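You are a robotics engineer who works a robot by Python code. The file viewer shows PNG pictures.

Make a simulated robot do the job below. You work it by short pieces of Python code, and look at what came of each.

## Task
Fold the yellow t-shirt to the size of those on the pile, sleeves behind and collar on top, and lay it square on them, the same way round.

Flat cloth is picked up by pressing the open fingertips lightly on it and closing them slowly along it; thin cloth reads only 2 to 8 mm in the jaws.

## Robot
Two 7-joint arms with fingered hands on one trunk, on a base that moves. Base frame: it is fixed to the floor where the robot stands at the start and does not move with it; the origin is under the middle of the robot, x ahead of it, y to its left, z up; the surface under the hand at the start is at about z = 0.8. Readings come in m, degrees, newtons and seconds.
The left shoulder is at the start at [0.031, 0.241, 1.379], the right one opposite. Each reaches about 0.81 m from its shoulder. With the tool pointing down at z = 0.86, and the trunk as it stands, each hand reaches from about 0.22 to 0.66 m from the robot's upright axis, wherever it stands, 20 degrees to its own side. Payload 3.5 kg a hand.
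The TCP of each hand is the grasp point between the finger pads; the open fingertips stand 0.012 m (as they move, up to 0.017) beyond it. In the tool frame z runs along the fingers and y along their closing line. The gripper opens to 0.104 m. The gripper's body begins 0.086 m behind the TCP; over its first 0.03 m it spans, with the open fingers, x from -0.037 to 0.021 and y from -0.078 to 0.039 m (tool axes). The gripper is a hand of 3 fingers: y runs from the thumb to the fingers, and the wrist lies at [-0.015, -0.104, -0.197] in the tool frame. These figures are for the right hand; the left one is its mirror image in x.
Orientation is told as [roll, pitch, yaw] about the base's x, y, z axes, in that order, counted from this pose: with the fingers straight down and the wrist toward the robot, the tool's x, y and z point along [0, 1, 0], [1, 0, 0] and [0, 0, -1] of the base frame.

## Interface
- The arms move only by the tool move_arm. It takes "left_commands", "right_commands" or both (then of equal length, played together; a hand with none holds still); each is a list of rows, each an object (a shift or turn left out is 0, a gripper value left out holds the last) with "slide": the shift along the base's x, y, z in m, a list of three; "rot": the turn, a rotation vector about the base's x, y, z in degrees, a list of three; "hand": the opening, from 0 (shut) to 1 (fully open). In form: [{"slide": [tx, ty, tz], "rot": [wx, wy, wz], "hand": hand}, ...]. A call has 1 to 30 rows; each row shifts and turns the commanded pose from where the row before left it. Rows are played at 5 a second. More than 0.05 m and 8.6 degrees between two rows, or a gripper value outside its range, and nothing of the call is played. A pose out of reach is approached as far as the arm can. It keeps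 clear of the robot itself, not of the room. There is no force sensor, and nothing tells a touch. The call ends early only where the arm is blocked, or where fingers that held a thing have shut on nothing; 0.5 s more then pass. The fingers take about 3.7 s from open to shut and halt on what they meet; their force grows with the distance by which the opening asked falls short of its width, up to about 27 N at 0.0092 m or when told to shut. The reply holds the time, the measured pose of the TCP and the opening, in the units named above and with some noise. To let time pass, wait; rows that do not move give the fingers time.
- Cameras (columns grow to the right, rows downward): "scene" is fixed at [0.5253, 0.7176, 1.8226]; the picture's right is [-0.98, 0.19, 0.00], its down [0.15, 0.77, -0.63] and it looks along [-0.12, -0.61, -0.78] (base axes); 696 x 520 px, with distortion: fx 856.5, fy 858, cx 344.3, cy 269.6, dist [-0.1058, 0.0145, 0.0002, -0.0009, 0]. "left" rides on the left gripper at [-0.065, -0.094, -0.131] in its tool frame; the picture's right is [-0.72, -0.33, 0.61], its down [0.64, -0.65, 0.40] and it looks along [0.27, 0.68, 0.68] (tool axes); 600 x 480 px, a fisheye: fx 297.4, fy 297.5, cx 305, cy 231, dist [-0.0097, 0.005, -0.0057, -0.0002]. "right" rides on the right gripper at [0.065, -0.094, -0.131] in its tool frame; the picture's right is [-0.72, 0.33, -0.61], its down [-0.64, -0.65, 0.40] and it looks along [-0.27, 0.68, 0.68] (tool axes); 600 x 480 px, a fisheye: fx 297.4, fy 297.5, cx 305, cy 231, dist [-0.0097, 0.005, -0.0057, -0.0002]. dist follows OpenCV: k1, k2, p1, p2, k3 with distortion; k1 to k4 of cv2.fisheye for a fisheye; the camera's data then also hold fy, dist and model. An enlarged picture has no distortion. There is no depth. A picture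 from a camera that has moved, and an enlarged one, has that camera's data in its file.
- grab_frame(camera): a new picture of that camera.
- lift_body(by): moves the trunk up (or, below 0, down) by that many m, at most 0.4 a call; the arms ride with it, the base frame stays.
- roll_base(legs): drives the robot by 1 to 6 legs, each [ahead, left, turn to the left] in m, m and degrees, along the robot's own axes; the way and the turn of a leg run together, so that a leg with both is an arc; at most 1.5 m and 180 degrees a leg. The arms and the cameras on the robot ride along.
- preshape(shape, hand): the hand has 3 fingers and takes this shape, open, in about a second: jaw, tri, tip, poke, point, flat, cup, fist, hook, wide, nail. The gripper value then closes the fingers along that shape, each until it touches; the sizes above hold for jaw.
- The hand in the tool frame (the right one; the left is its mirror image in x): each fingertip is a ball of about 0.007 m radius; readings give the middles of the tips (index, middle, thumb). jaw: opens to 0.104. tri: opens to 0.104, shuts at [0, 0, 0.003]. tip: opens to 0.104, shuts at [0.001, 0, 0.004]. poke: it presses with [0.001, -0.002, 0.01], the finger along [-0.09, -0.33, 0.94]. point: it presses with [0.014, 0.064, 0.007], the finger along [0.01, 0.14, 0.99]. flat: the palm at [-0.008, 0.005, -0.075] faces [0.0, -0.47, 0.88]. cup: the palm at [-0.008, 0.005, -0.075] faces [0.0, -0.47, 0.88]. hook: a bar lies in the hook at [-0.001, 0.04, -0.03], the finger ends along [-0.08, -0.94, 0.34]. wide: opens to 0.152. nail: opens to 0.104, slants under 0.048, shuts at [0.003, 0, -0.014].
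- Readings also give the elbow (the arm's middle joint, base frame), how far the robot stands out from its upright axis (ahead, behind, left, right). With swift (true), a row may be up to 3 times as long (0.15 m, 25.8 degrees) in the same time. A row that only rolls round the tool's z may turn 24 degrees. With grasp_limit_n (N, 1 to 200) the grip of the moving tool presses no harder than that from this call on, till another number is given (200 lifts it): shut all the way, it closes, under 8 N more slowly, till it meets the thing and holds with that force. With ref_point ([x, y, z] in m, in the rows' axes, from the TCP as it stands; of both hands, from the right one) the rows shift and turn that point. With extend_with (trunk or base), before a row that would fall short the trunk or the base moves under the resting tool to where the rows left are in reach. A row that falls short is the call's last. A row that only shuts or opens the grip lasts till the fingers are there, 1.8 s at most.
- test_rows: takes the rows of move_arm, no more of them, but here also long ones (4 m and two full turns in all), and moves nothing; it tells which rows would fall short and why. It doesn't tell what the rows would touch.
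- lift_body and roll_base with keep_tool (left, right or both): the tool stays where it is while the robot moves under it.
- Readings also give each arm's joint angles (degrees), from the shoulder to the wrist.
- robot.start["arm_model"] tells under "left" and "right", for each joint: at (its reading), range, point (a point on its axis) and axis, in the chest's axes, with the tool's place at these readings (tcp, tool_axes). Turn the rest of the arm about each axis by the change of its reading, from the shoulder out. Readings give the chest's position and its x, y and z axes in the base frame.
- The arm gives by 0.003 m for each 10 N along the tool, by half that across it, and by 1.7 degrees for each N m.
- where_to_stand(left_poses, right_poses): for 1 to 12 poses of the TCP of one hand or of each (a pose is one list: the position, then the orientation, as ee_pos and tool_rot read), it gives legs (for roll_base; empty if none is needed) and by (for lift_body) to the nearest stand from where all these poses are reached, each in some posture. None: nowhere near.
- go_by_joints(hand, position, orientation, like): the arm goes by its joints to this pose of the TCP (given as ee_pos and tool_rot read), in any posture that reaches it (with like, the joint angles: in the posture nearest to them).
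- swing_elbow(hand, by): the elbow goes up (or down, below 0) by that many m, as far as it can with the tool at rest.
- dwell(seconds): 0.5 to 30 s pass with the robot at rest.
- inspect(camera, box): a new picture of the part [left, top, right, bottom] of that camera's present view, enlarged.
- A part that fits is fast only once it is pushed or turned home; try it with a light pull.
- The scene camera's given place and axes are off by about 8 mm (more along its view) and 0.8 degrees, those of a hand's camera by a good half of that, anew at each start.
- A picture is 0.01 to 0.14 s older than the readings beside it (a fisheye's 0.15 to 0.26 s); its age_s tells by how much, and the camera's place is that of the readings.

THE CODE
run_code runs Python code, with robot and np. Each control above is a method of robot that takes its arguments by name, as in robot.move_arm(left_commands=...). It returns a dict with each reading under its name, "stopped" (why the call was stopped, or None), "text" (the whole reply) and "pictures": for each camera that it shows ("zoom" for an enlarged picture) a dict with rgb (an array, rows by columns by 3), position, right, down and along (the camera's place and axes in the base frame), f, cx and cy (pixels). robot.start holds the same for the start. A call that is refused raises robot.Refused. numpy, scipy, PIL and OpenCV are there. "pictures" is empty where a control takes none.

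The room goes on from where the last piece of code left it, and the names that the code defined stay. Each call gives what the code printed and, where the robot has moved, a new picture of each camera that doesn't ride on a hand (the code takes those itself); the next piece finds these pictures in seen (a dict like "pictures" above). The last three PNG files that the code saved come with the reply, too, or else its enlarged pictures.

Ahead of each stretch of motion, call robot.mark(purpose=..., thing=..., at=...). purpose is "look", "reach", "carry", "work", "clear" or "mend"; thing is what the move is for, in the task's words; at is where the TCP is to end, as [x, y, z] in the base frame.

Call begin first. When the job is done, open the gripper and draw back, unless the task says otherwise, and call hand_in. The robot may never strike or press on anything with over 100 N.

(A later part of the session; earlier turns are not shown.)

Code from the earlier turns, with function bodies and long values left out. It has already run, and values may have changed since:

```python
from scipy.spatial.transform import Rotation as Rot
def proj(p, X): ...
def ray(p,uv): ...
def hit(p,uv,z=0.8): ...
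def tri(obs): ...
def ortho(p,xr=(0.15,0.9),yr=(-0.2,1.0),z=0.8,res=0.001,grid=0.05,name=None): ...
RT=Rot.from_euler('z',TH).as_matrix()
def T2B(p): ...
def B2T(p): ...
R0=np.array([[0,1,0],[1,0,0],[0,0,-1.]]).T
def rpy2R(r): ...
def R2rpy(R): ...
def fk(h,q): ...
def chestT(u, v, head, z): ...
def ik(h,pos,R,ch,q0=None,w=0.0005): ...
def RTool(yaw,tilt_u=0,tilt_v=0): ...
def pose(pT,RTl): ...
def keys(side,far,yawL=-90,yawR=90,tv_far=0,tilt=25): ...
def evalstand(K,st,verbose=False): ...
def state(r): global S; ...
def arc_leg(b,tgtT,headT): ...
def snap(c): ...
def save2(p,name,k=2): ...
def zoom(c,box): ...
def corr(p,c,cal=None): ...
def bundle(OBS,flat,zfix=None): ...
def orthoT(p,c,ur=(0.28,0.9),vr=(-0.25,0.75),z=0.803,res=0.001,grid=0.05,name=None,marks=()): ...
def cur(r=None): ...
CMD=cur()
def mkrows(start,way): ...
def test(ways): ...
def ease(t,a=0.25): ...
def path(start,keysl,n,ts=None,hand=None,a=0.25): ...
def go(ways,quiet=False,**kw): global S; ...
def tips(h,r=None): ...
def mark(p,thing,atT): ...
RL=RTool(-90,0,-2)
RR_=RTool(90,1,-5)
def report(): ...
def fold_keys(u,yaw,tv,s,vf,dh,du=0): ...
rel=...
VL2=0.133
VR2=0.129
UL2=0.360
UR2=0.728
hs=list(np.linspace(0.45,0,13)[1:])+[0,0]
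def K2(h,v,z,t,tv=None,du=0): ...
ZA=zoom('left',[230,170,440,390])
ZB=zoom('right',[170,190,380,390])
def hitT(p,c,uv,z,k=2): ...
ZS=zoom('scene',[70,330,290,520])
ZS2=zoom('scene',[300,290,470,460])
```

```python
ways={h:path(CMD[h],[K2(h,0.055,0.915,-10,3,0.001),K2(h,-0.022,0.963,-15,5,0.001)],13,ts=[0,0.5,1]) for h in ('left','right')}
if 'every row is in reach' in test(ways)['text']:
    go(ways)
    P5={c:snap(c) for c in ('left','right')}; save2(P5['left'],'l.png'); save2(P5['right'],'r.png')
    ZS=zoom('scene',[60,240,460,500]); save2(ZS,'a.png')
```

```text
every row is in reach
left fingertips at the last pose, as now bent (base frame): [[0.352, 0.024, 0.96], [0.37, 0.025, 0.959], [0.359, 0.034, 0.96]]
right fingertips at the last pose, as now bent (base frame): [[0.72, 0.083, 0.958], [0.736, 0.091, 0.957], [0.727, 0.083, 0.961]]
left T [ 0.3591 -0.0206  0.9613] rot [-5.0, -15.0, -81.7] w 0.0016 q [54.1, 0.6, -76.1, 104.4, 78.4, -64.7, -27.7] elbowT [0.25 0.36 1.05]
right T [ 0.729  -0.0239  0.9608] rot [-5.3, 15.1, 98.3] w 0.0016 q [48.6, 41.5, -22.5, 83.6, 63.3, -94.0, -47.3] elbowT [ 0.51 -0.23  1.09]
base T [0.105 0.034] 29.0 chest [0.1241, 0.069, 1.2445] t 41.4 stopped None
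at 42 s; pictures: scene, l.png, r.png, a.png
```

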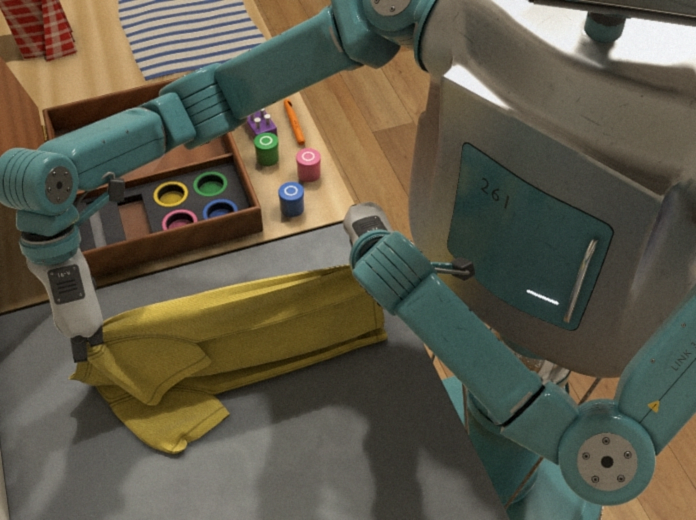

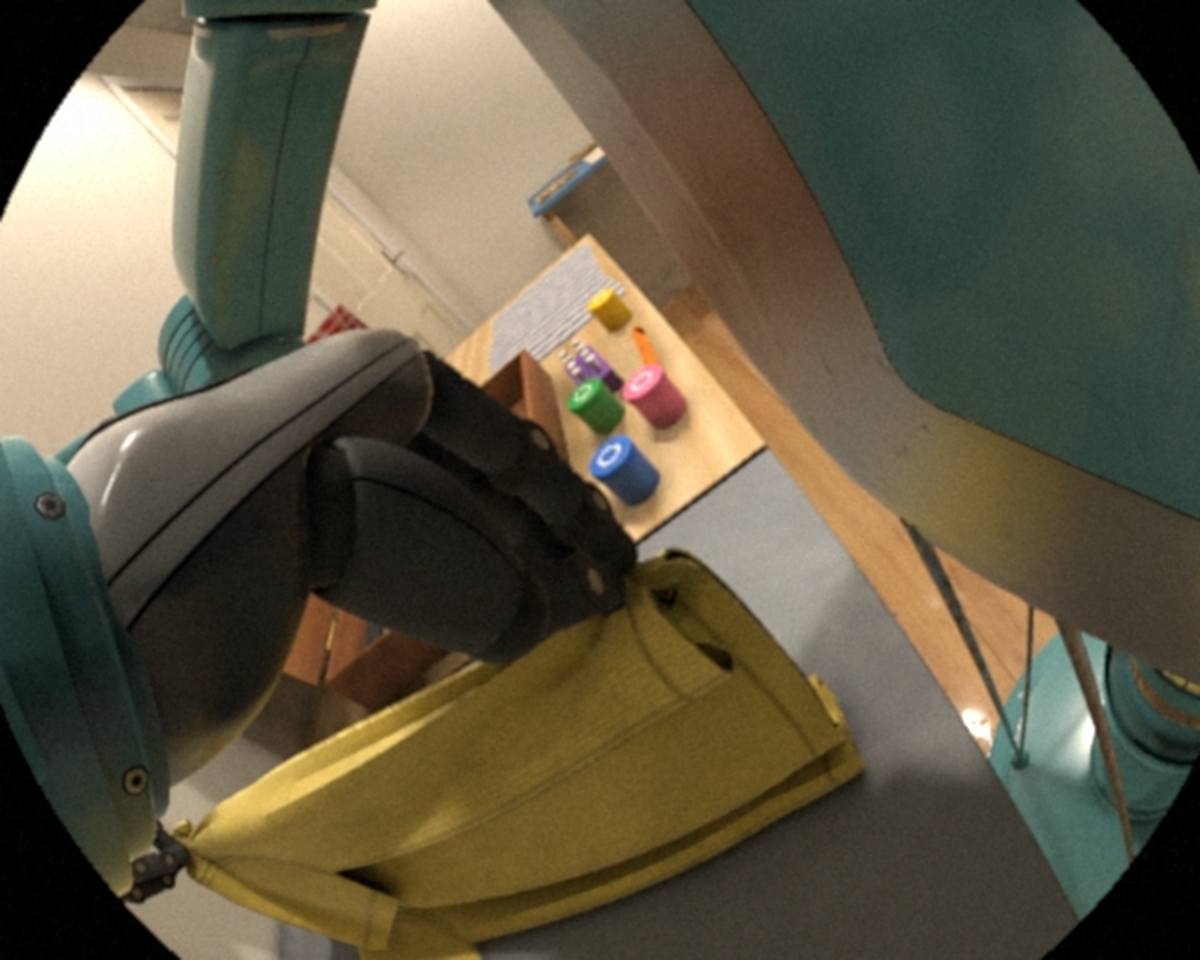

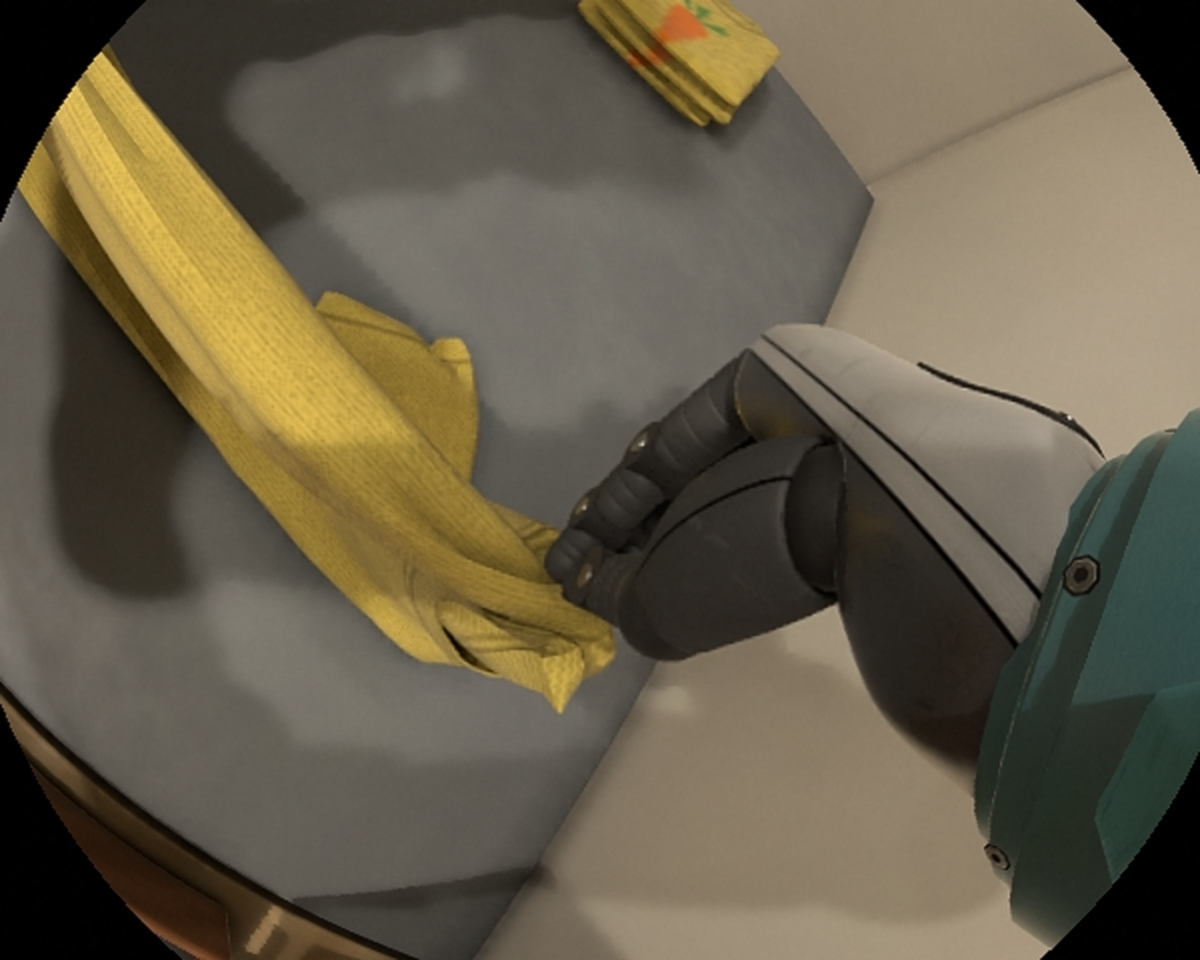

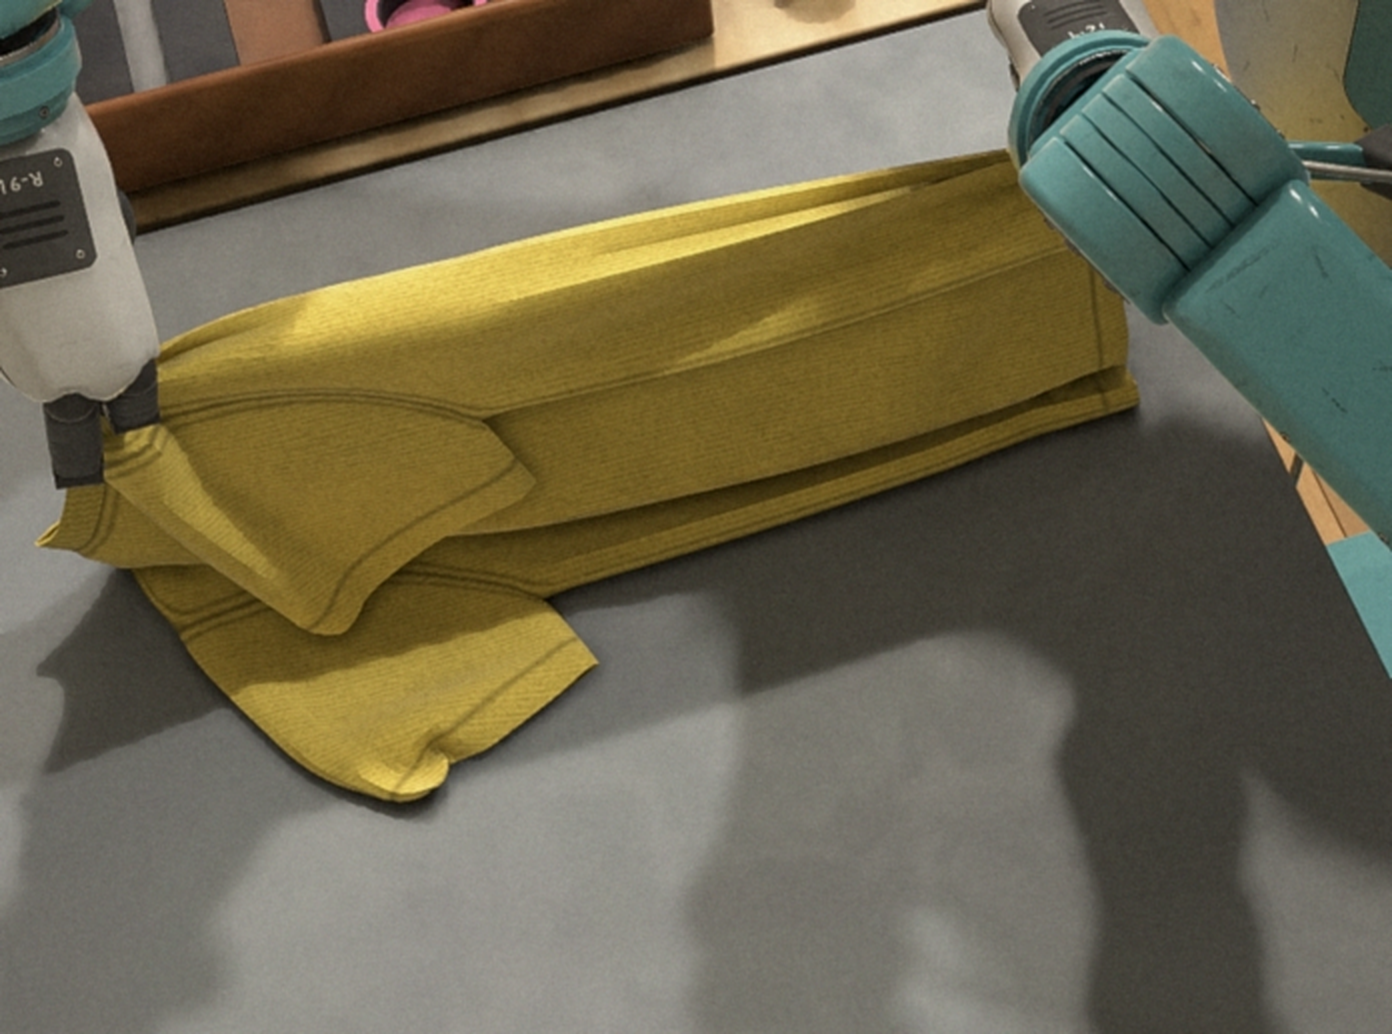

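```python
for nm,uv in (('pitR',(551,597)),('hemR',(1138,405)),('mid seam',(850,502)),('slv bot',(598,662)),('slv tip',(405,800))):
    print(nm,hitT(ZS,'scene',uv,0.804).round(3))
print('hemR from left',hitT(P5['left'],'left',(864,768),0.804).round(3), 'foot',hitT(P5['left'],'left',(815,677),0.806).round(3))
pl=corr(P5['left'],'left'); ps=corr(ZS,'scene')
X,e=tri([(pl,np.array((388,946))/2),(ps,np.array((535,486))/2)]); print('left sleeve bottom tip',B2T(X).round(3),e)
X,e=tri([(pl,np.array((337,872))/2),(ps,np.array((482,417))/2)]); print('left pit',B2T(X).round(3),e)
for z in (0.81,0.82,0.83,0.84,0.85): print('left sleeve tip',hitT(ZS,'scene',(330,633),z).round(3))
for z in (0.9,0.91,0.92): print('left hem corner',hitT(P5['left'],'left',(733,671),z).round(3))
```

```text
pitR [0.596 0.02  0.804]
hemR [0.342 0.011 0.804]
mid seam [0.47  0.017 0.804]
slv bot [0.585 0.054 0.804]
slv tip [0.669 0.088 0.804]
hemR from left [0.343 0.009 0.804] foot [ 0.344 -0.046  0.806]
left sleeve bottom tip [0.59  0.025 0.876] [0.008819592965155908, 0.008819592965155672]
left pit [ 0.604 -0.009  0.896] [0.00022414732503472072, 0.00022414732503474774]
left sleeve tip [0.681 0.011 0.81 ]
left sleeve tip [0.681 0.017 0.82 ]
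left sleeve tip [0.68  0.023 0.83 ]
left sleeve tip [0.68  0.029 0.84 ]
left sleeve tip [0.679 0.036 0.85 ]
left hem corner [ 0.353 -0.01   0.9  ]
left hem corner [ 0.35  -0.003  0.91 ]
left hem corner [0.347 0.004 0.92 ]
at 42 s; pictures: none, as the robot has not moved
```

```python
def KK(h,v,z,t,tv):
    return ([UL2-0.001,v,z],RTool(-90,t,tv)) if h=='left' else ([UR2+0.001,v,z],RTool(90,t,-5))
kr=[(-0.062,0.955,-13),(-0.066,0.940,-12),(-0.025,0.922,-14),(0.025,0.878,-17),(0.068,0.840,-20),(0.104,0.822,-20)]
kl=[(-0.036,0.953,-17),(-0.038,0.938,-17),(-0.015,0.915,-17),(0.022,0.873,-18),(0.064,0.836,-20),(0.102,0.821,-20)]
tvs=[5,5,5,3,0,-2]
ts=[0,0.15,0.25,0.42,0.64,0.85,1]
ways={'left':path(CMD['left'],[KK('left',*k,tv) for k,tv in zip(kl,tvs)],26,ts=ts,a=0.1),'right':path(CMD['right'],[KK('right',*k,0) for k in kr],26,ts=ts,a=0.1)}
if 'every row is in reach' in test(ways)['text']:
    mark('work','yellow t-shirt',ways['right'][-1][0])
    go(ways)
    orthoT(snap('scene'),'scene',(0.3,0.85),(-0.15,0.35),z=0.808,res=0.0006,name='shirt.png')
    save2(snap('left'),'l.png'); save2(snap('right'),'r.png')
```

```text
every row is in reach
left fingertips at the last pose, as now bent (base frame): [[0.335, 0.145, 0.818], [0.353, 0.146, 0.82], [0.342, 0.154, 0.818]]
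right fingertips at the last pose, as now bent (base frame): [[0.702, 0.21, 0.817], [0.718, 0.217, 0.816], [0.709, 0.21, 0.82]]
left T [0.3594 0.1014 0.8194] rot [1.9, -19.9, -81.5] w 0.0016 q [39.6, 21.8, -73.4, 96.2, 89.3, -54.7, -69.4] elbowT [0.14 0.43 1.01]
right T [0.7293 0.1044 0.8207] rot [-5.0, 20.0, 98.2] w 0.0016 q [55.3, 17.0, -35.8, 49.4, 47.0, -74.6, -51.5] elbowT [ 0.51 -0.1   1.07]
base T [0.105 0.034] 29.0 chest [0.1241, 0.0689, 1.2446] t 47.5 stopped None
at 48 s; pictures: scene, shirt.png, l.png, r.png
```

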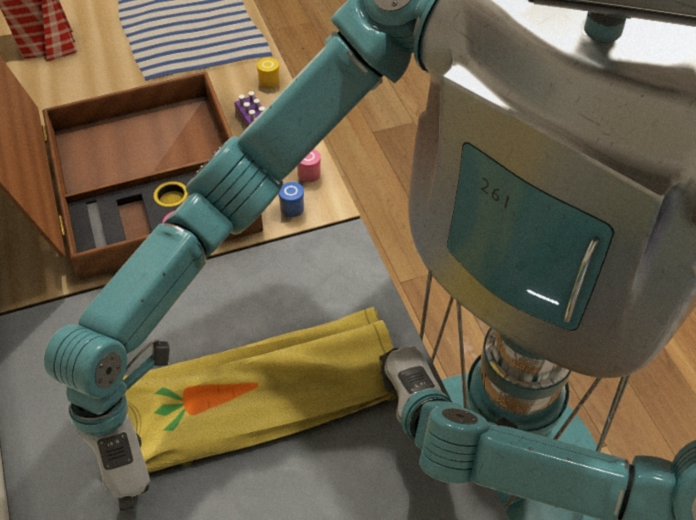

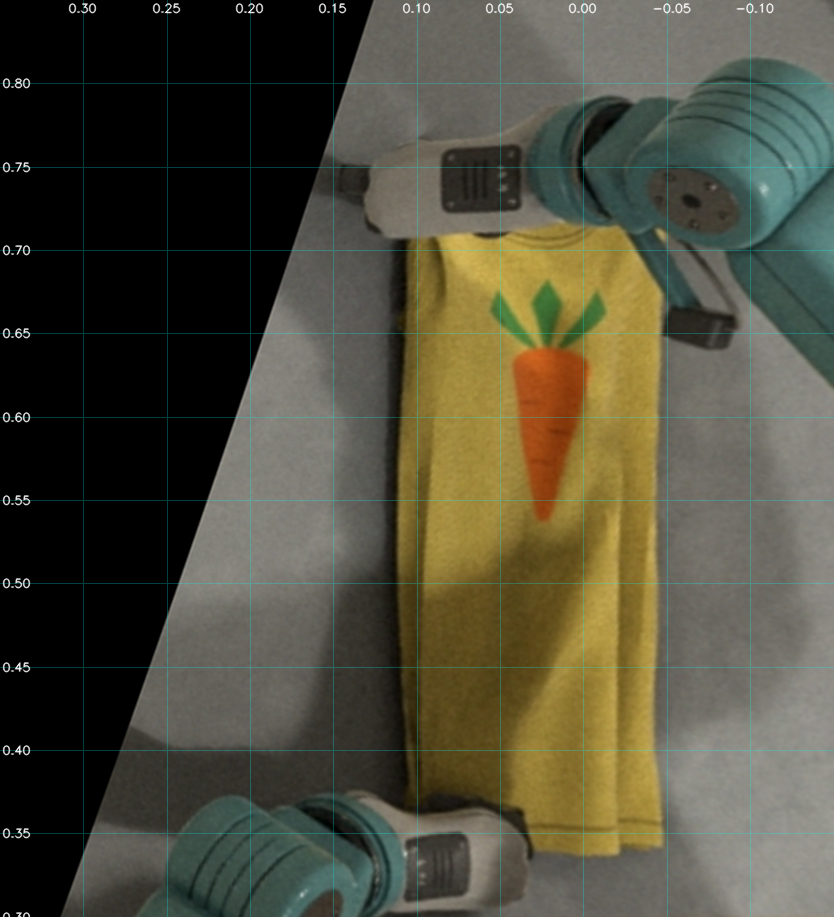

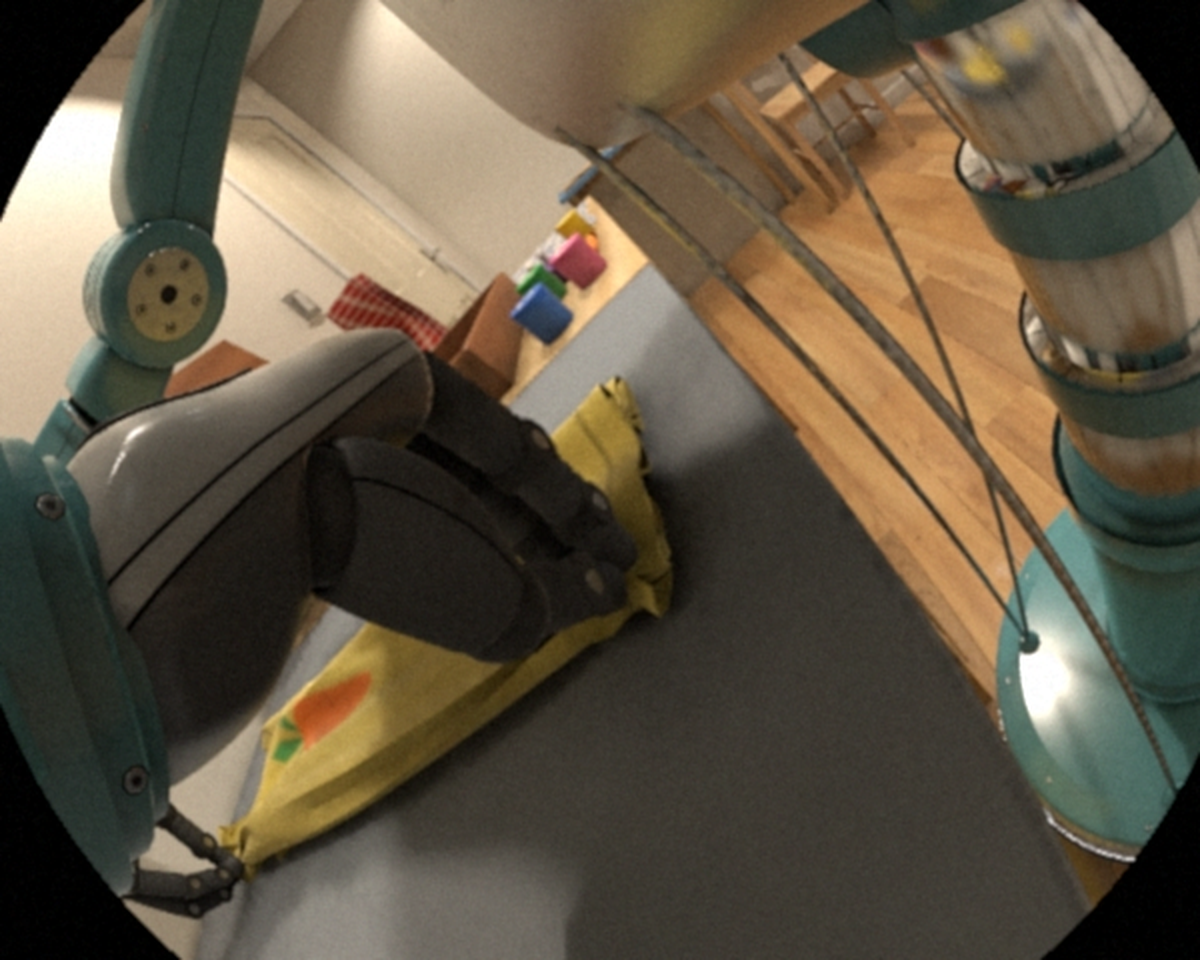

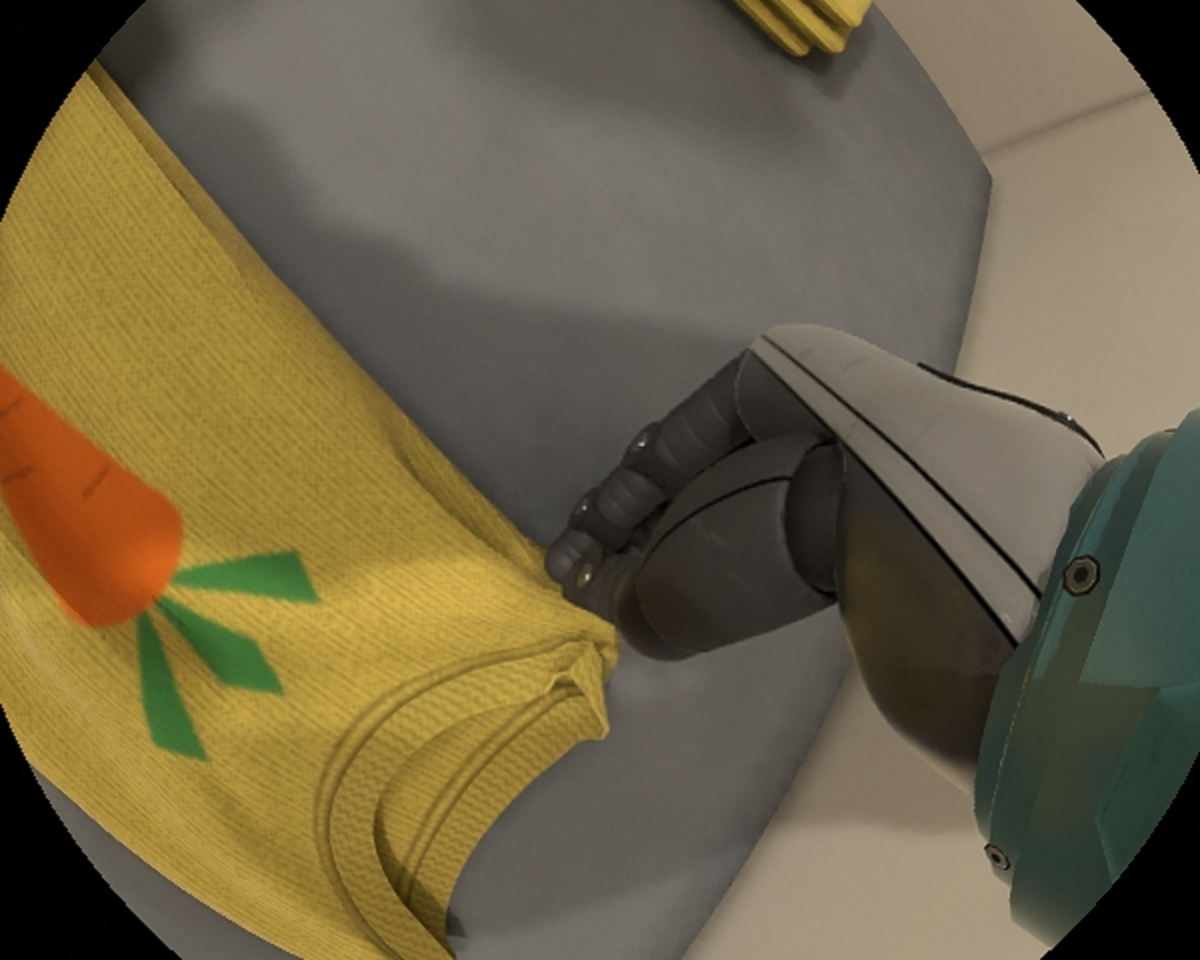

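```python
ways={'left':path(CMD['left'],[KK('left',0.126,0.820,-20,-2)],5),'right':path(CMD['right'],[KK('right',0.123,0.821,-20,0)],5)}
mark('work','yellow t-shirt',ways['right'][-1][0])
go(ways)
orthoT(snap('scene'),'scene',(0.3,0.85),(-0.15,0.35),z=0.808,res=0.0006,name='shirt.png')
save2(zoom('left',[270,170,380,330]),'l.png'); save2(zoom('scene',[90,290,450,520]),'r.png')
```

```text
left T [0.3597 0.1256 0.8183] rot [1.9, -19.9, -81.6] w 0.0016 q [40.4, 24.6, -72.7, 95.7, 93.0, -55.6, -73.0] elbowT [0.14 0.44 1.01]
right T [0.729  0.1233 0.8199] rot [-5.0, 20.0, 98.2] w 0.0016 q [57.6, 13.8, -36.4, 44.2, 46.2, -72.9, -52.0] elbowT [ 0.51 -0.08  1.08]
base T [0.105 0.034] 29.0 chest [0.124, 0.0689, 1.2448] t 48.9 stopped None
at 49 s; pictures: scene, shirt.png, l.png, r.png
```

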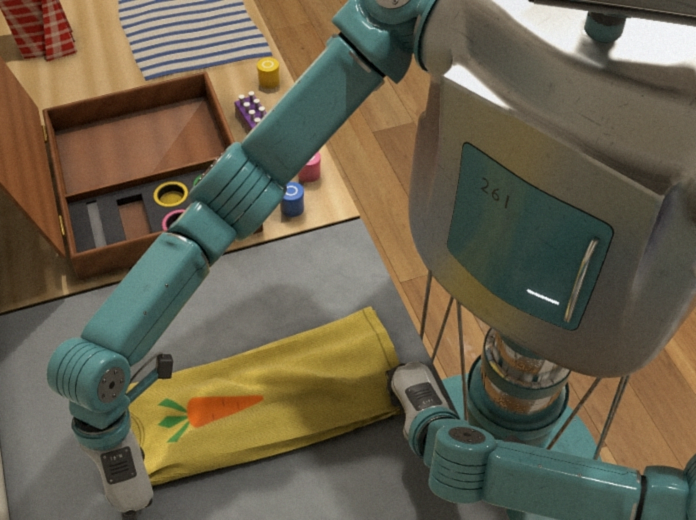

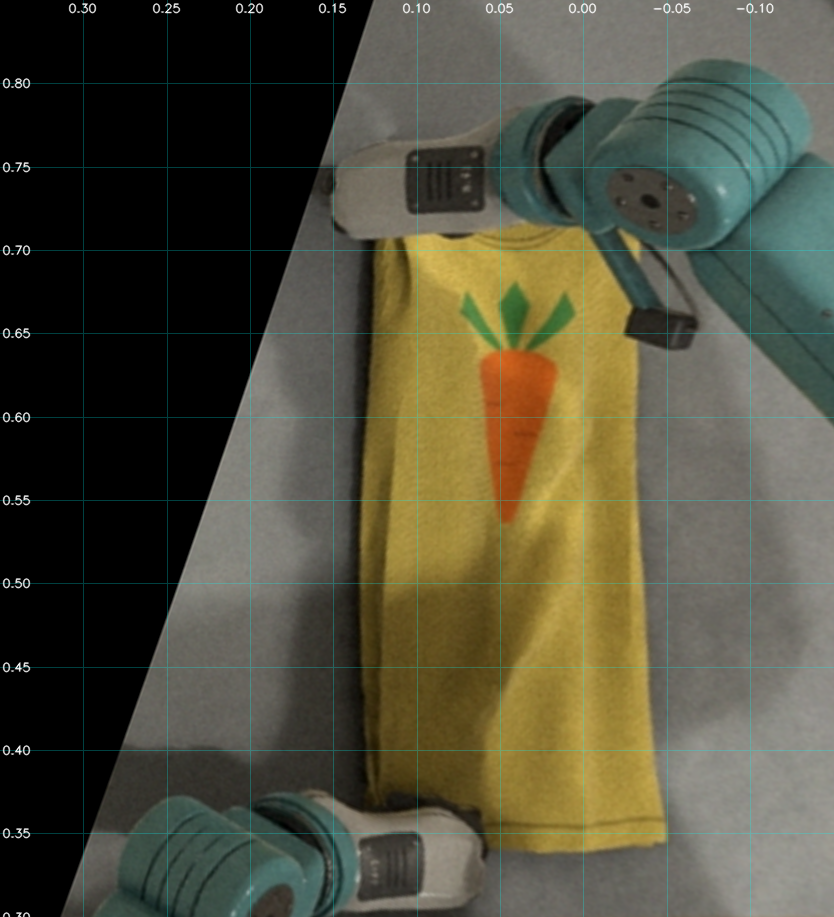

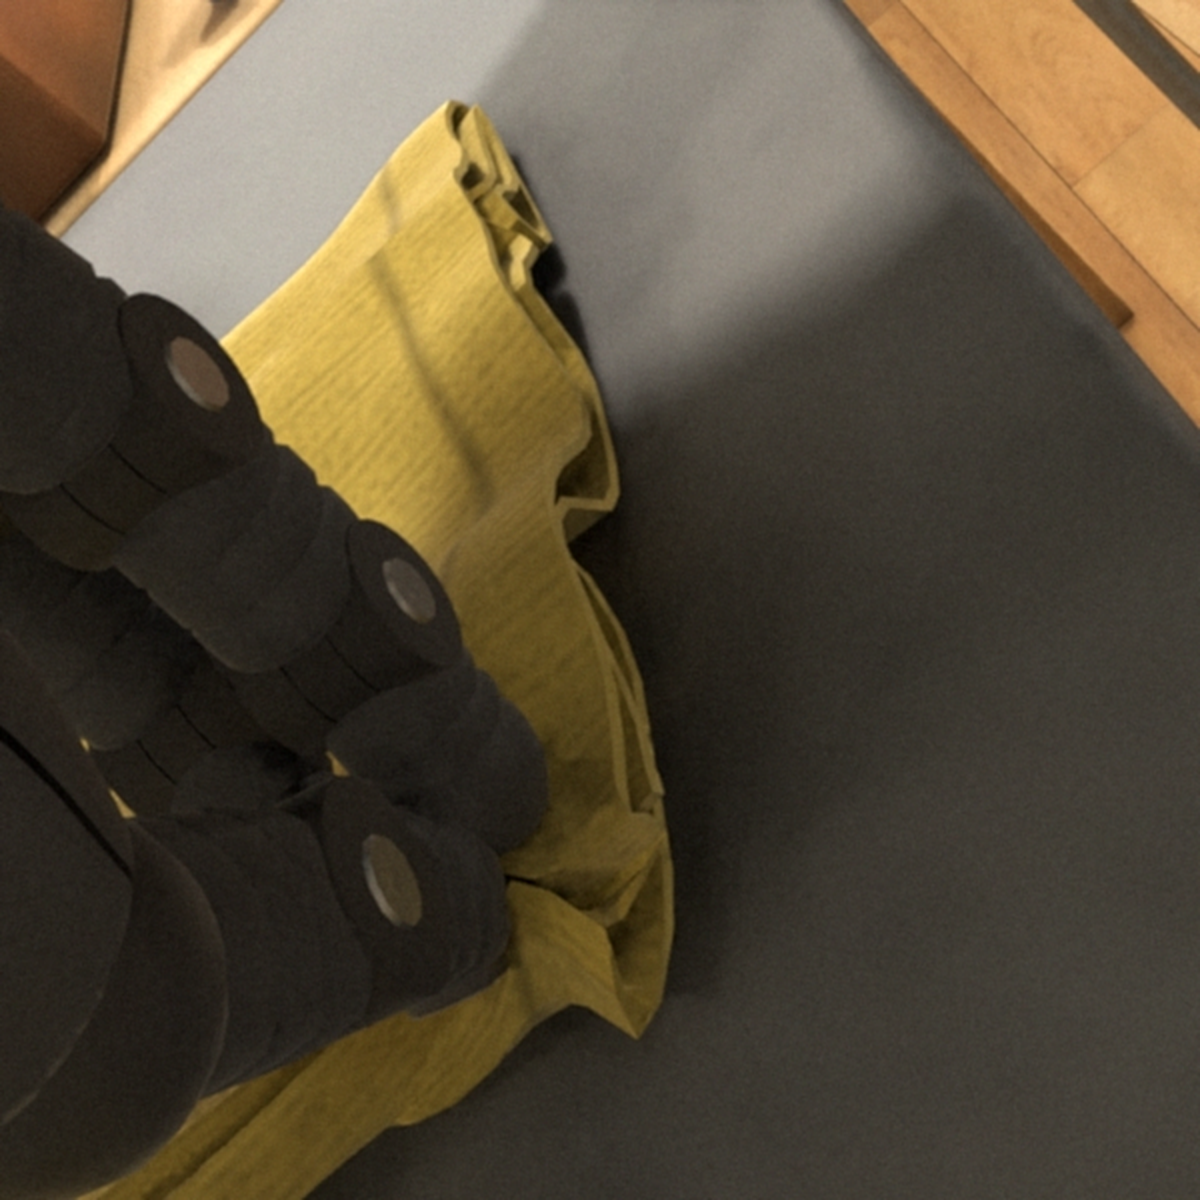

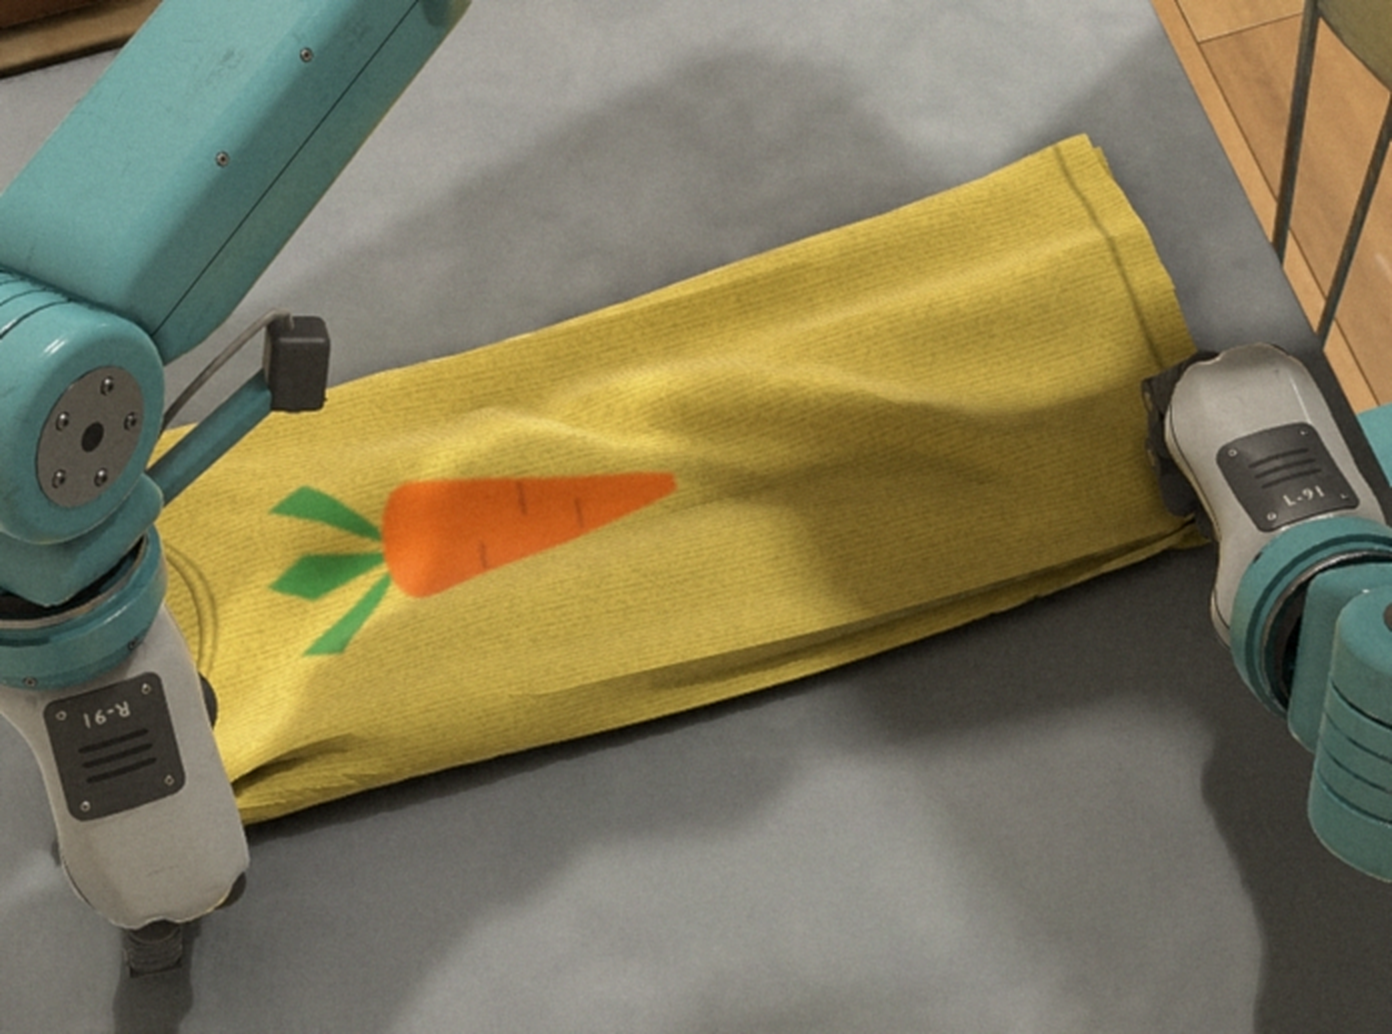

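```python
ways={'left':path(CMD['left'],[KK('left',0.130,0.820,-20,-2)],3),'right':path(CMD['right'],[KK('right',0.139,0.821,-20,0)],3)}
for h,yaw,tv in (('left',-90,-2),('right',90,-5)):
    p0=ways[h][-1][0]
    ways[h]+=[(p0+[0,d,dz],RTool(yaw,-t,tv),hd) for d,dz,t,hd in rel]
    ways[h]+=[(p0+[0,0.035,0.048],RTool(yaw,-4,tv),0.46),(p0+[0,0.033,0.06],RTool(yaw,-3,tv),0.46)]
if 'every row is in reach' in test(ways)['text']:
    mark('clear','yellow t-shirt',ways['right'][-1][0])
    go(ways)
    orthoT(snap('scene'),'scene',(0.3,0.85),(-0.15,0.35),z=0.808,res=0.0006,name='shirt.png')
    P6={c:snap(c) for c in ('left','right')}; save2(P6['left'],'l.png'); save2(P6['right'],'r.png')
```

```text
every row is in reach
left fingertips at the last pose, as now bent (base frame): [[0.326, 0.206, 0.875], [0.344, 0.206, 0.876], [0.333, 0.215, 0.877]]
right fingertips at the last pose, as now bent (base frame): [[0.692, 0.278, 0.877], [0.708, 0.285, 0.877], [0.699, 0.277, 0.879]]
left T [0.3586 0.1629 0.8784] rot [2.2, -2.9, -81.4] w 0.0467 q [52.4, 27.3, -75.3, 111.9, 78.1, -65.8, -46.1] elbowT [0.16 0.47 1.06]
right T [0.7292 0.1721 0.8793] rot [-4.9, 3.0, 98.1] w 0.0454 q [54.9, 15.8, -28.3, 55.9, 54.3, -71.7, -52.0] elbowT [ 0.51 -0.1   1.07]
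base T [0.105 0.034] 29.0 chest [0.1242, 0.069, 1.2447] t 51.8 stopped None
at 52 s; pictures: scene, shirt.png, l.png, r.png
```

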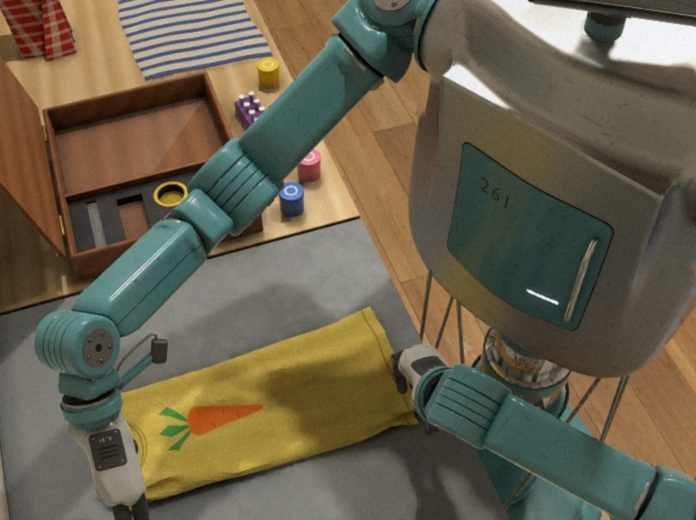

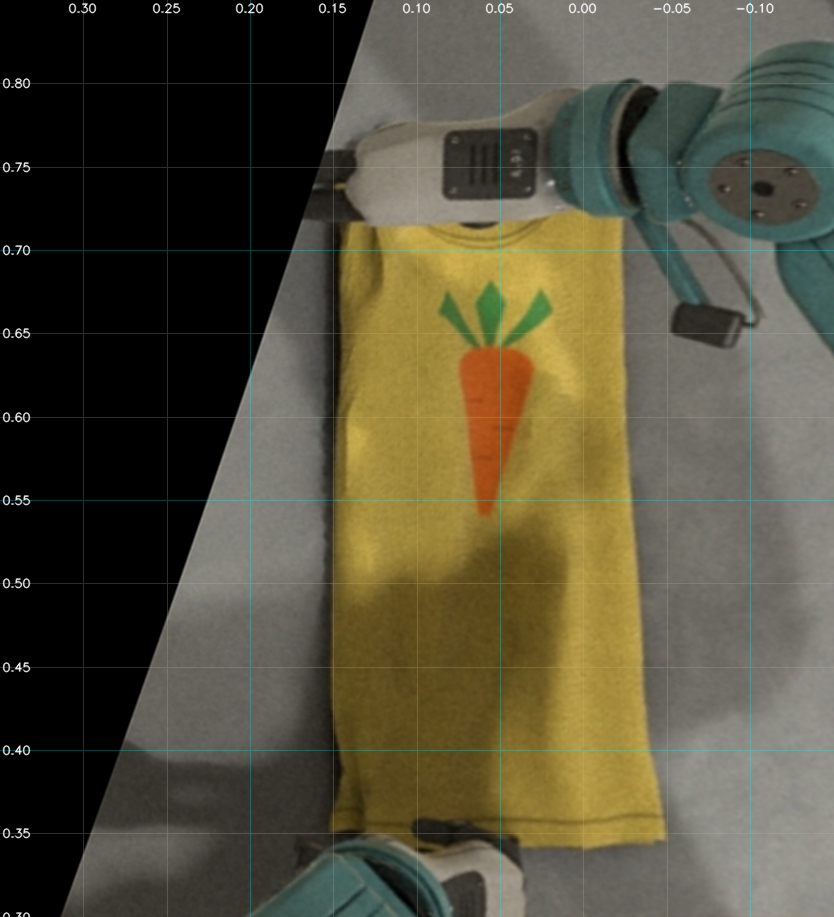

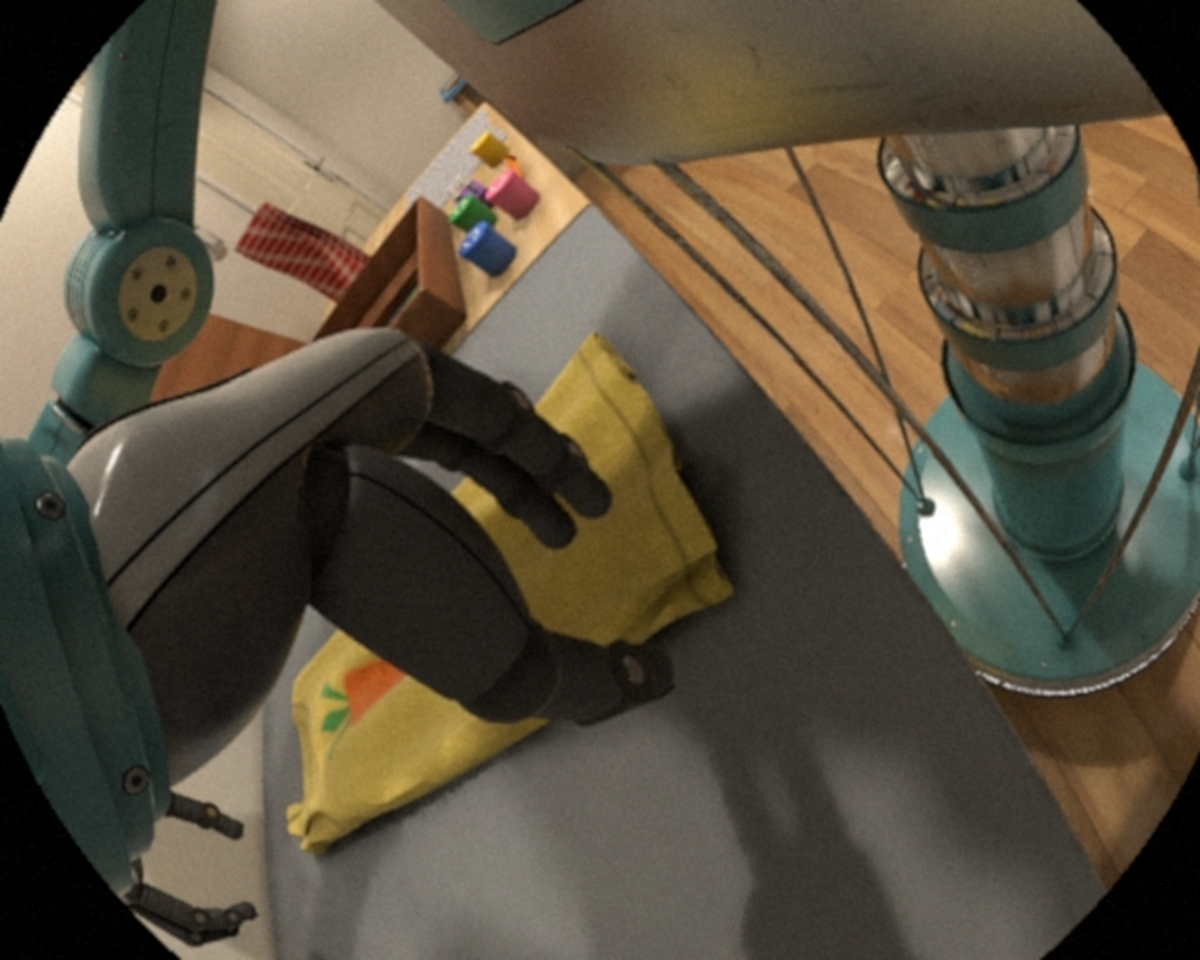

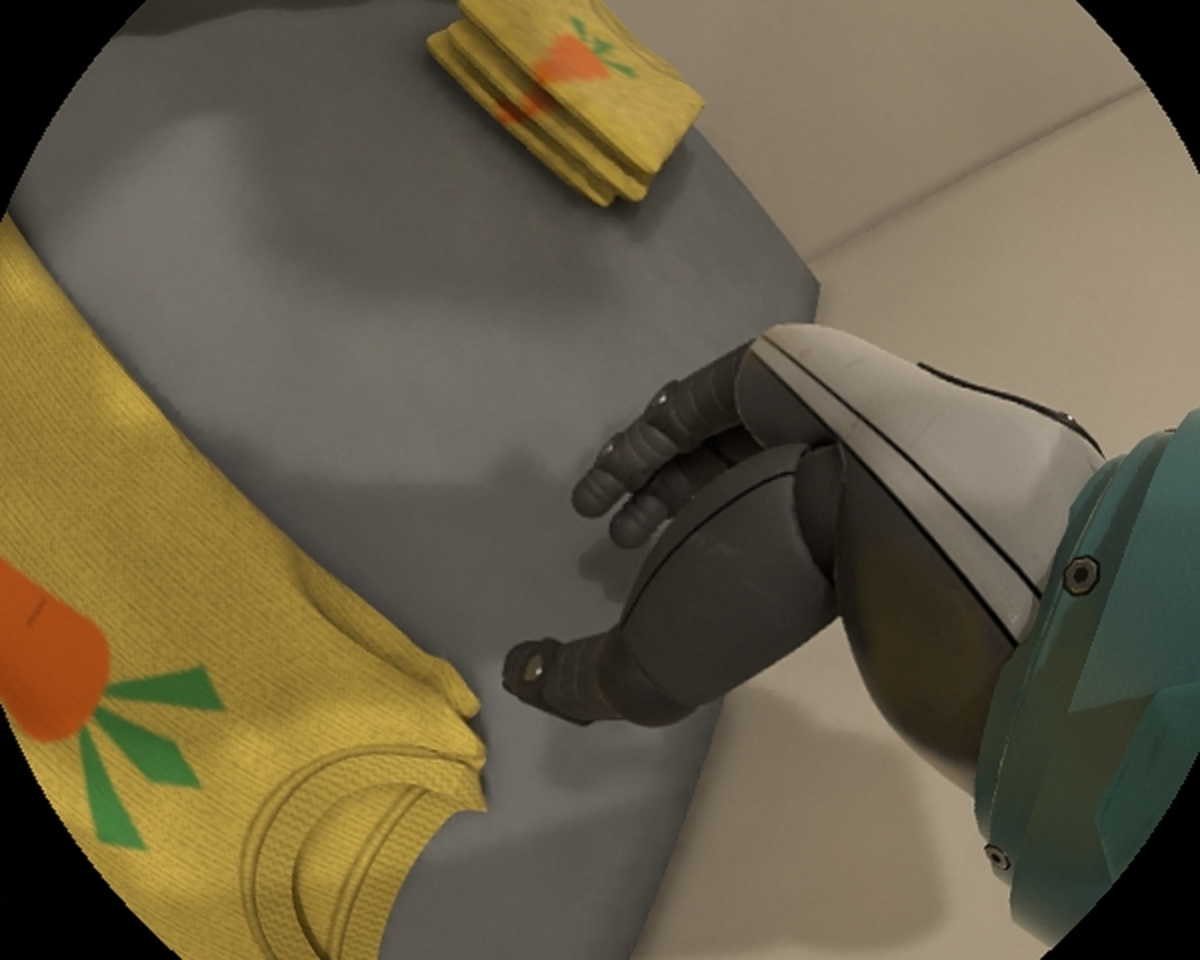

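```python
def chestT(u,v,head,z=1.2446):
    k=(1.3793-z)/0.1347
    Rz=Rot.from_euler('z',head,degrees=True).as_matrix()
    return np.array([u,v,0])+Rz@np.array([0.008+0.024*k,0,z]), Rz@Rot.from_euler('y',1.75+3.88*k,degrees=True).as_matrix()
# check of the model
ch=chestT(0.105,0.034,29)
for h in ('left','right'):
    p,R,_=fk(h,S[h+'_joint angles']); print(h,(ch[0]+ch[1]@p).round(3),cur()[h][0].round(3))
SEP=0.135
def pair(c,psi,tilt=0,toe=10,lean=8,sep=None):
    # c: middle between the TCPs; psi: heading of the collar; tilt: fingers point toward the collar by that angle
    sep=sep or SEP
    Rz=Rot.from_euler('z',psi,degrees=True).as_matrix(); Ry=Rot.from_euler('y',-tilt,degrees=True).as_matrix()
    out={}
    for h,s in (('left',1),('right',-1)):
        Rl=Rot.from_euler('x',-s*lean,degrees=True).as_matrix()@Rot.from_euler('z',-s*toe,degrees=True).as_matrix()@R0
        out[h]=(np.array(c,float)+Rz@np.array([0,s*sep/2,0]),Rz@Ry@Rl)
    return out
def asK(prs): return {h:[p[h] for p in prs] for h in ('left','right')}
print(evalstand(asK([pair([0.553,0.06,0.814],0),pair([0.553,0.06,1.05],0),pair([0.53,0.15,1.07],35,10)]),(0.105,0.034,29,1.2446),True))
KP=asK([pair([0.562,0.64,1.07],95,20),pair([0.572,0.53,0.96],95,25),pair([0.581,0.42,0.875],95,30)])
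for st in [(u,v,hd,1.2446) for u,v in ((0.11,0.17),(0.12,0.19)) for hd in (30,40,50,60)]:
    print(st,np.round(evalstand(KP,st),3))
def pp(x): return list(map(float,np.r_[T2B(x[0]),R2rpy(RT@x[1])]))
print(robot.where_to_stand(left_poses=[pp(x) for x in KP['left']],right_poses=[pp(x) for x in KP['right']])['text'])
```

```text
left [0.358 0.164 0.878] [0.359 0.163 0.878]
right [0.728 0.175 0.879] [0.729 0.172 0.879]
left [0.553 0.128 0.814] [ 46.   0. -71.  77.  24. -55.  35.] 0.0 0.0 elbow [0.22 0.35 1.02] wrist [0.45 0.19 1.  ]
left [0.553 0.128 1.05 ] [ 74.   2. -67.  97.  47. -81.  47.] 0.0 0.0 elbow [0.29 0.39 1.14] wrist [0.45 0.19 1.24]
left [0.491 0.205 1.07 ] [ 107.   12. -100.  123.   48.  -88.  113.] 0.0 0.0 elbow [0.28 0.44 1.3 ] wrist [0.35 0.18 1.24]
right [ 0.553 -0.008  0.814] [ -1.  46. -31. 126.  -0. -70.  73.] 0.0 0.0 elbow [ 0.36 -0.33  1.02] wrist [ 0.45 -0.07  1.  ]
right [ 0.553 -0.008  1.05 ] [  38.   49.  -21.  144.   44. -115.   71.] 0.0156 4.5 elbow [ 0.49 -0.28  1.08] wrist [ 0.48 -0.06  1.25]
right [0.569 0.095 1.07 ] [ 52.  55. -40. 139.  47. -80.  52.] 0.0 0.0 elbow [ 0.51 -0.29  1.13] wrist [ 0.5  -0.03  1.24]
(np.float64(1.1699631443207181e-05), np.float64(0.029277768065489))
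(0.11, 0.17, 30, 1.2446) [-13.      0.074]
(0.11, 0.17, 40, 1.2446) [-13.      0.035]
(0.11, 0.17, 50, 1.2446) [0.    0.055]
(0.11, 0.17, 60, 1.2446) [0.    0.089]
(0.12, 0.19, 30, 1.2446) [-13.      0.053]
(0.12, 0.19, 40, 1.2446) [-13.      0.049]
(0.12, 0.19, 50, 1.2446) [0.    0.057]
(0.12, 0.19, 60, 1.2446) [0.    0.089]
legs: None
by: None
at 52 s; pictures: scene
```

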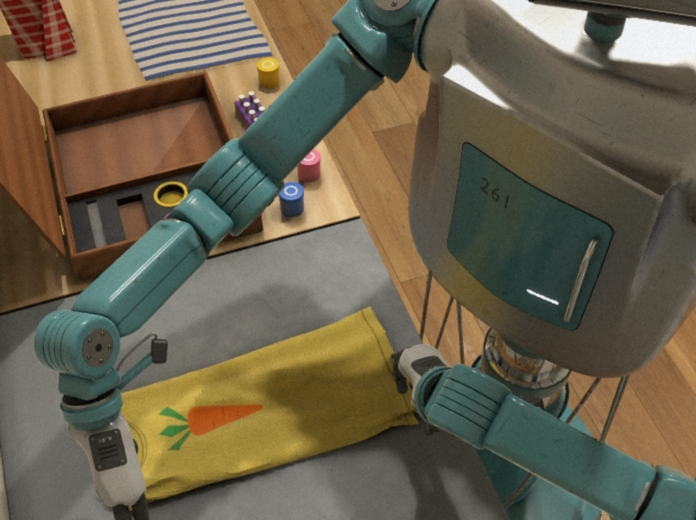

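```python
for st in [(0.11,0.17,40,1.2446),(0.11,0.17,50,1.2446)]:
    print(st); evalstand(KP,st,True)
```

```text
(0.11, 0.17, 40, 1.2446)
left [0.495 0.634 1.07 ] [  53.  -10.  -34.   87.  -39. -107.   59.] 0.0 0.0 elbow [0.22 0.48 1.06] wrist [0.45 0.47 1.21]
left [0.505 0.524 0.96 ] [  41.  -16.  -51.   77.  -48. -106.   79.] 0.0 0.0 elbow [0.2  0.42 1.02] wrist [0.46 0.35 1.09]
left [0.514 0.414 0.875] [  51.  -23.  -90.   55.  -13. -113.  115.] 0.0088 2.8 elbow [0.23 0.4  1.06] wrist [0.45 0.24 1.  ]
right [0.629 0.646 1.07 ] [ 87.  -9. -12.  11.  63. -60. -65.] 0.0179 5.2 elbow [0.5  0.25 1.23] wrist [0.68 0.47 1.21]
right [0.639 0.536 0.96 ] [ 80.  -1.  64.   2.   3. -68. -91.] 0.0096 2.9 elbow [0.54 0.19 1.17] wrist [0.73 0.38 1.09]
right [0.648 0.426 0.875] [  67.   10.   84.    2.   -5.  -78. -110.] 0.0181 5.7 elbow [0.55 0.13 1.11] wrist [0.76 0.26 0.97]
(0.11, 0.17, 50, 1.2446)
left [0.495 0.634 1.07 ] [  70.   -9.  -60.   73.   -9. -107.   80.] 0.0 0.0 elbow [0.19 0.53 1.13] wrist [0.45 0.47 1.21]
left [0.505 0.524 0.96 ] [  58.  -20.  -75.   64.  -18. -108.   96.] 0.0 0.0 elbow [0.2  0.45 1.08] wrist [0.46 0.35 1.09]
left [0.514 0.414 0.875] [  47.  -23.  -90.   62.  -22. -105.  109.] 0.0278 8.9 elbow [0.18 0.41 1.04] wrist [0.42 0.26 1.  ]
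right [0.629 0.646 1.07 ] [ 81.   7. -28.  28.  77. -66. -55.] 0.0 0.0 elbow [0.54 0.27 1.19] wrist [0.7  0.49 1.21]
right [0.639 0.536 0.96 ] [ 51.  27. -27.  64.  89. -60. -56.] 0.0 0.0 elbow [0.56 0.14 1.07] wrist [0.71 0.37 1.09]
right [0.648 0.426 0.875] [ 29.  35. -17.  70. 104. -59. -77.] 0.0 0.0 elbow [0.54 0.04 1.02] wrist [0.72 0.25 0.99]
at 52 s; pictures: none, as the robot has not moved
```

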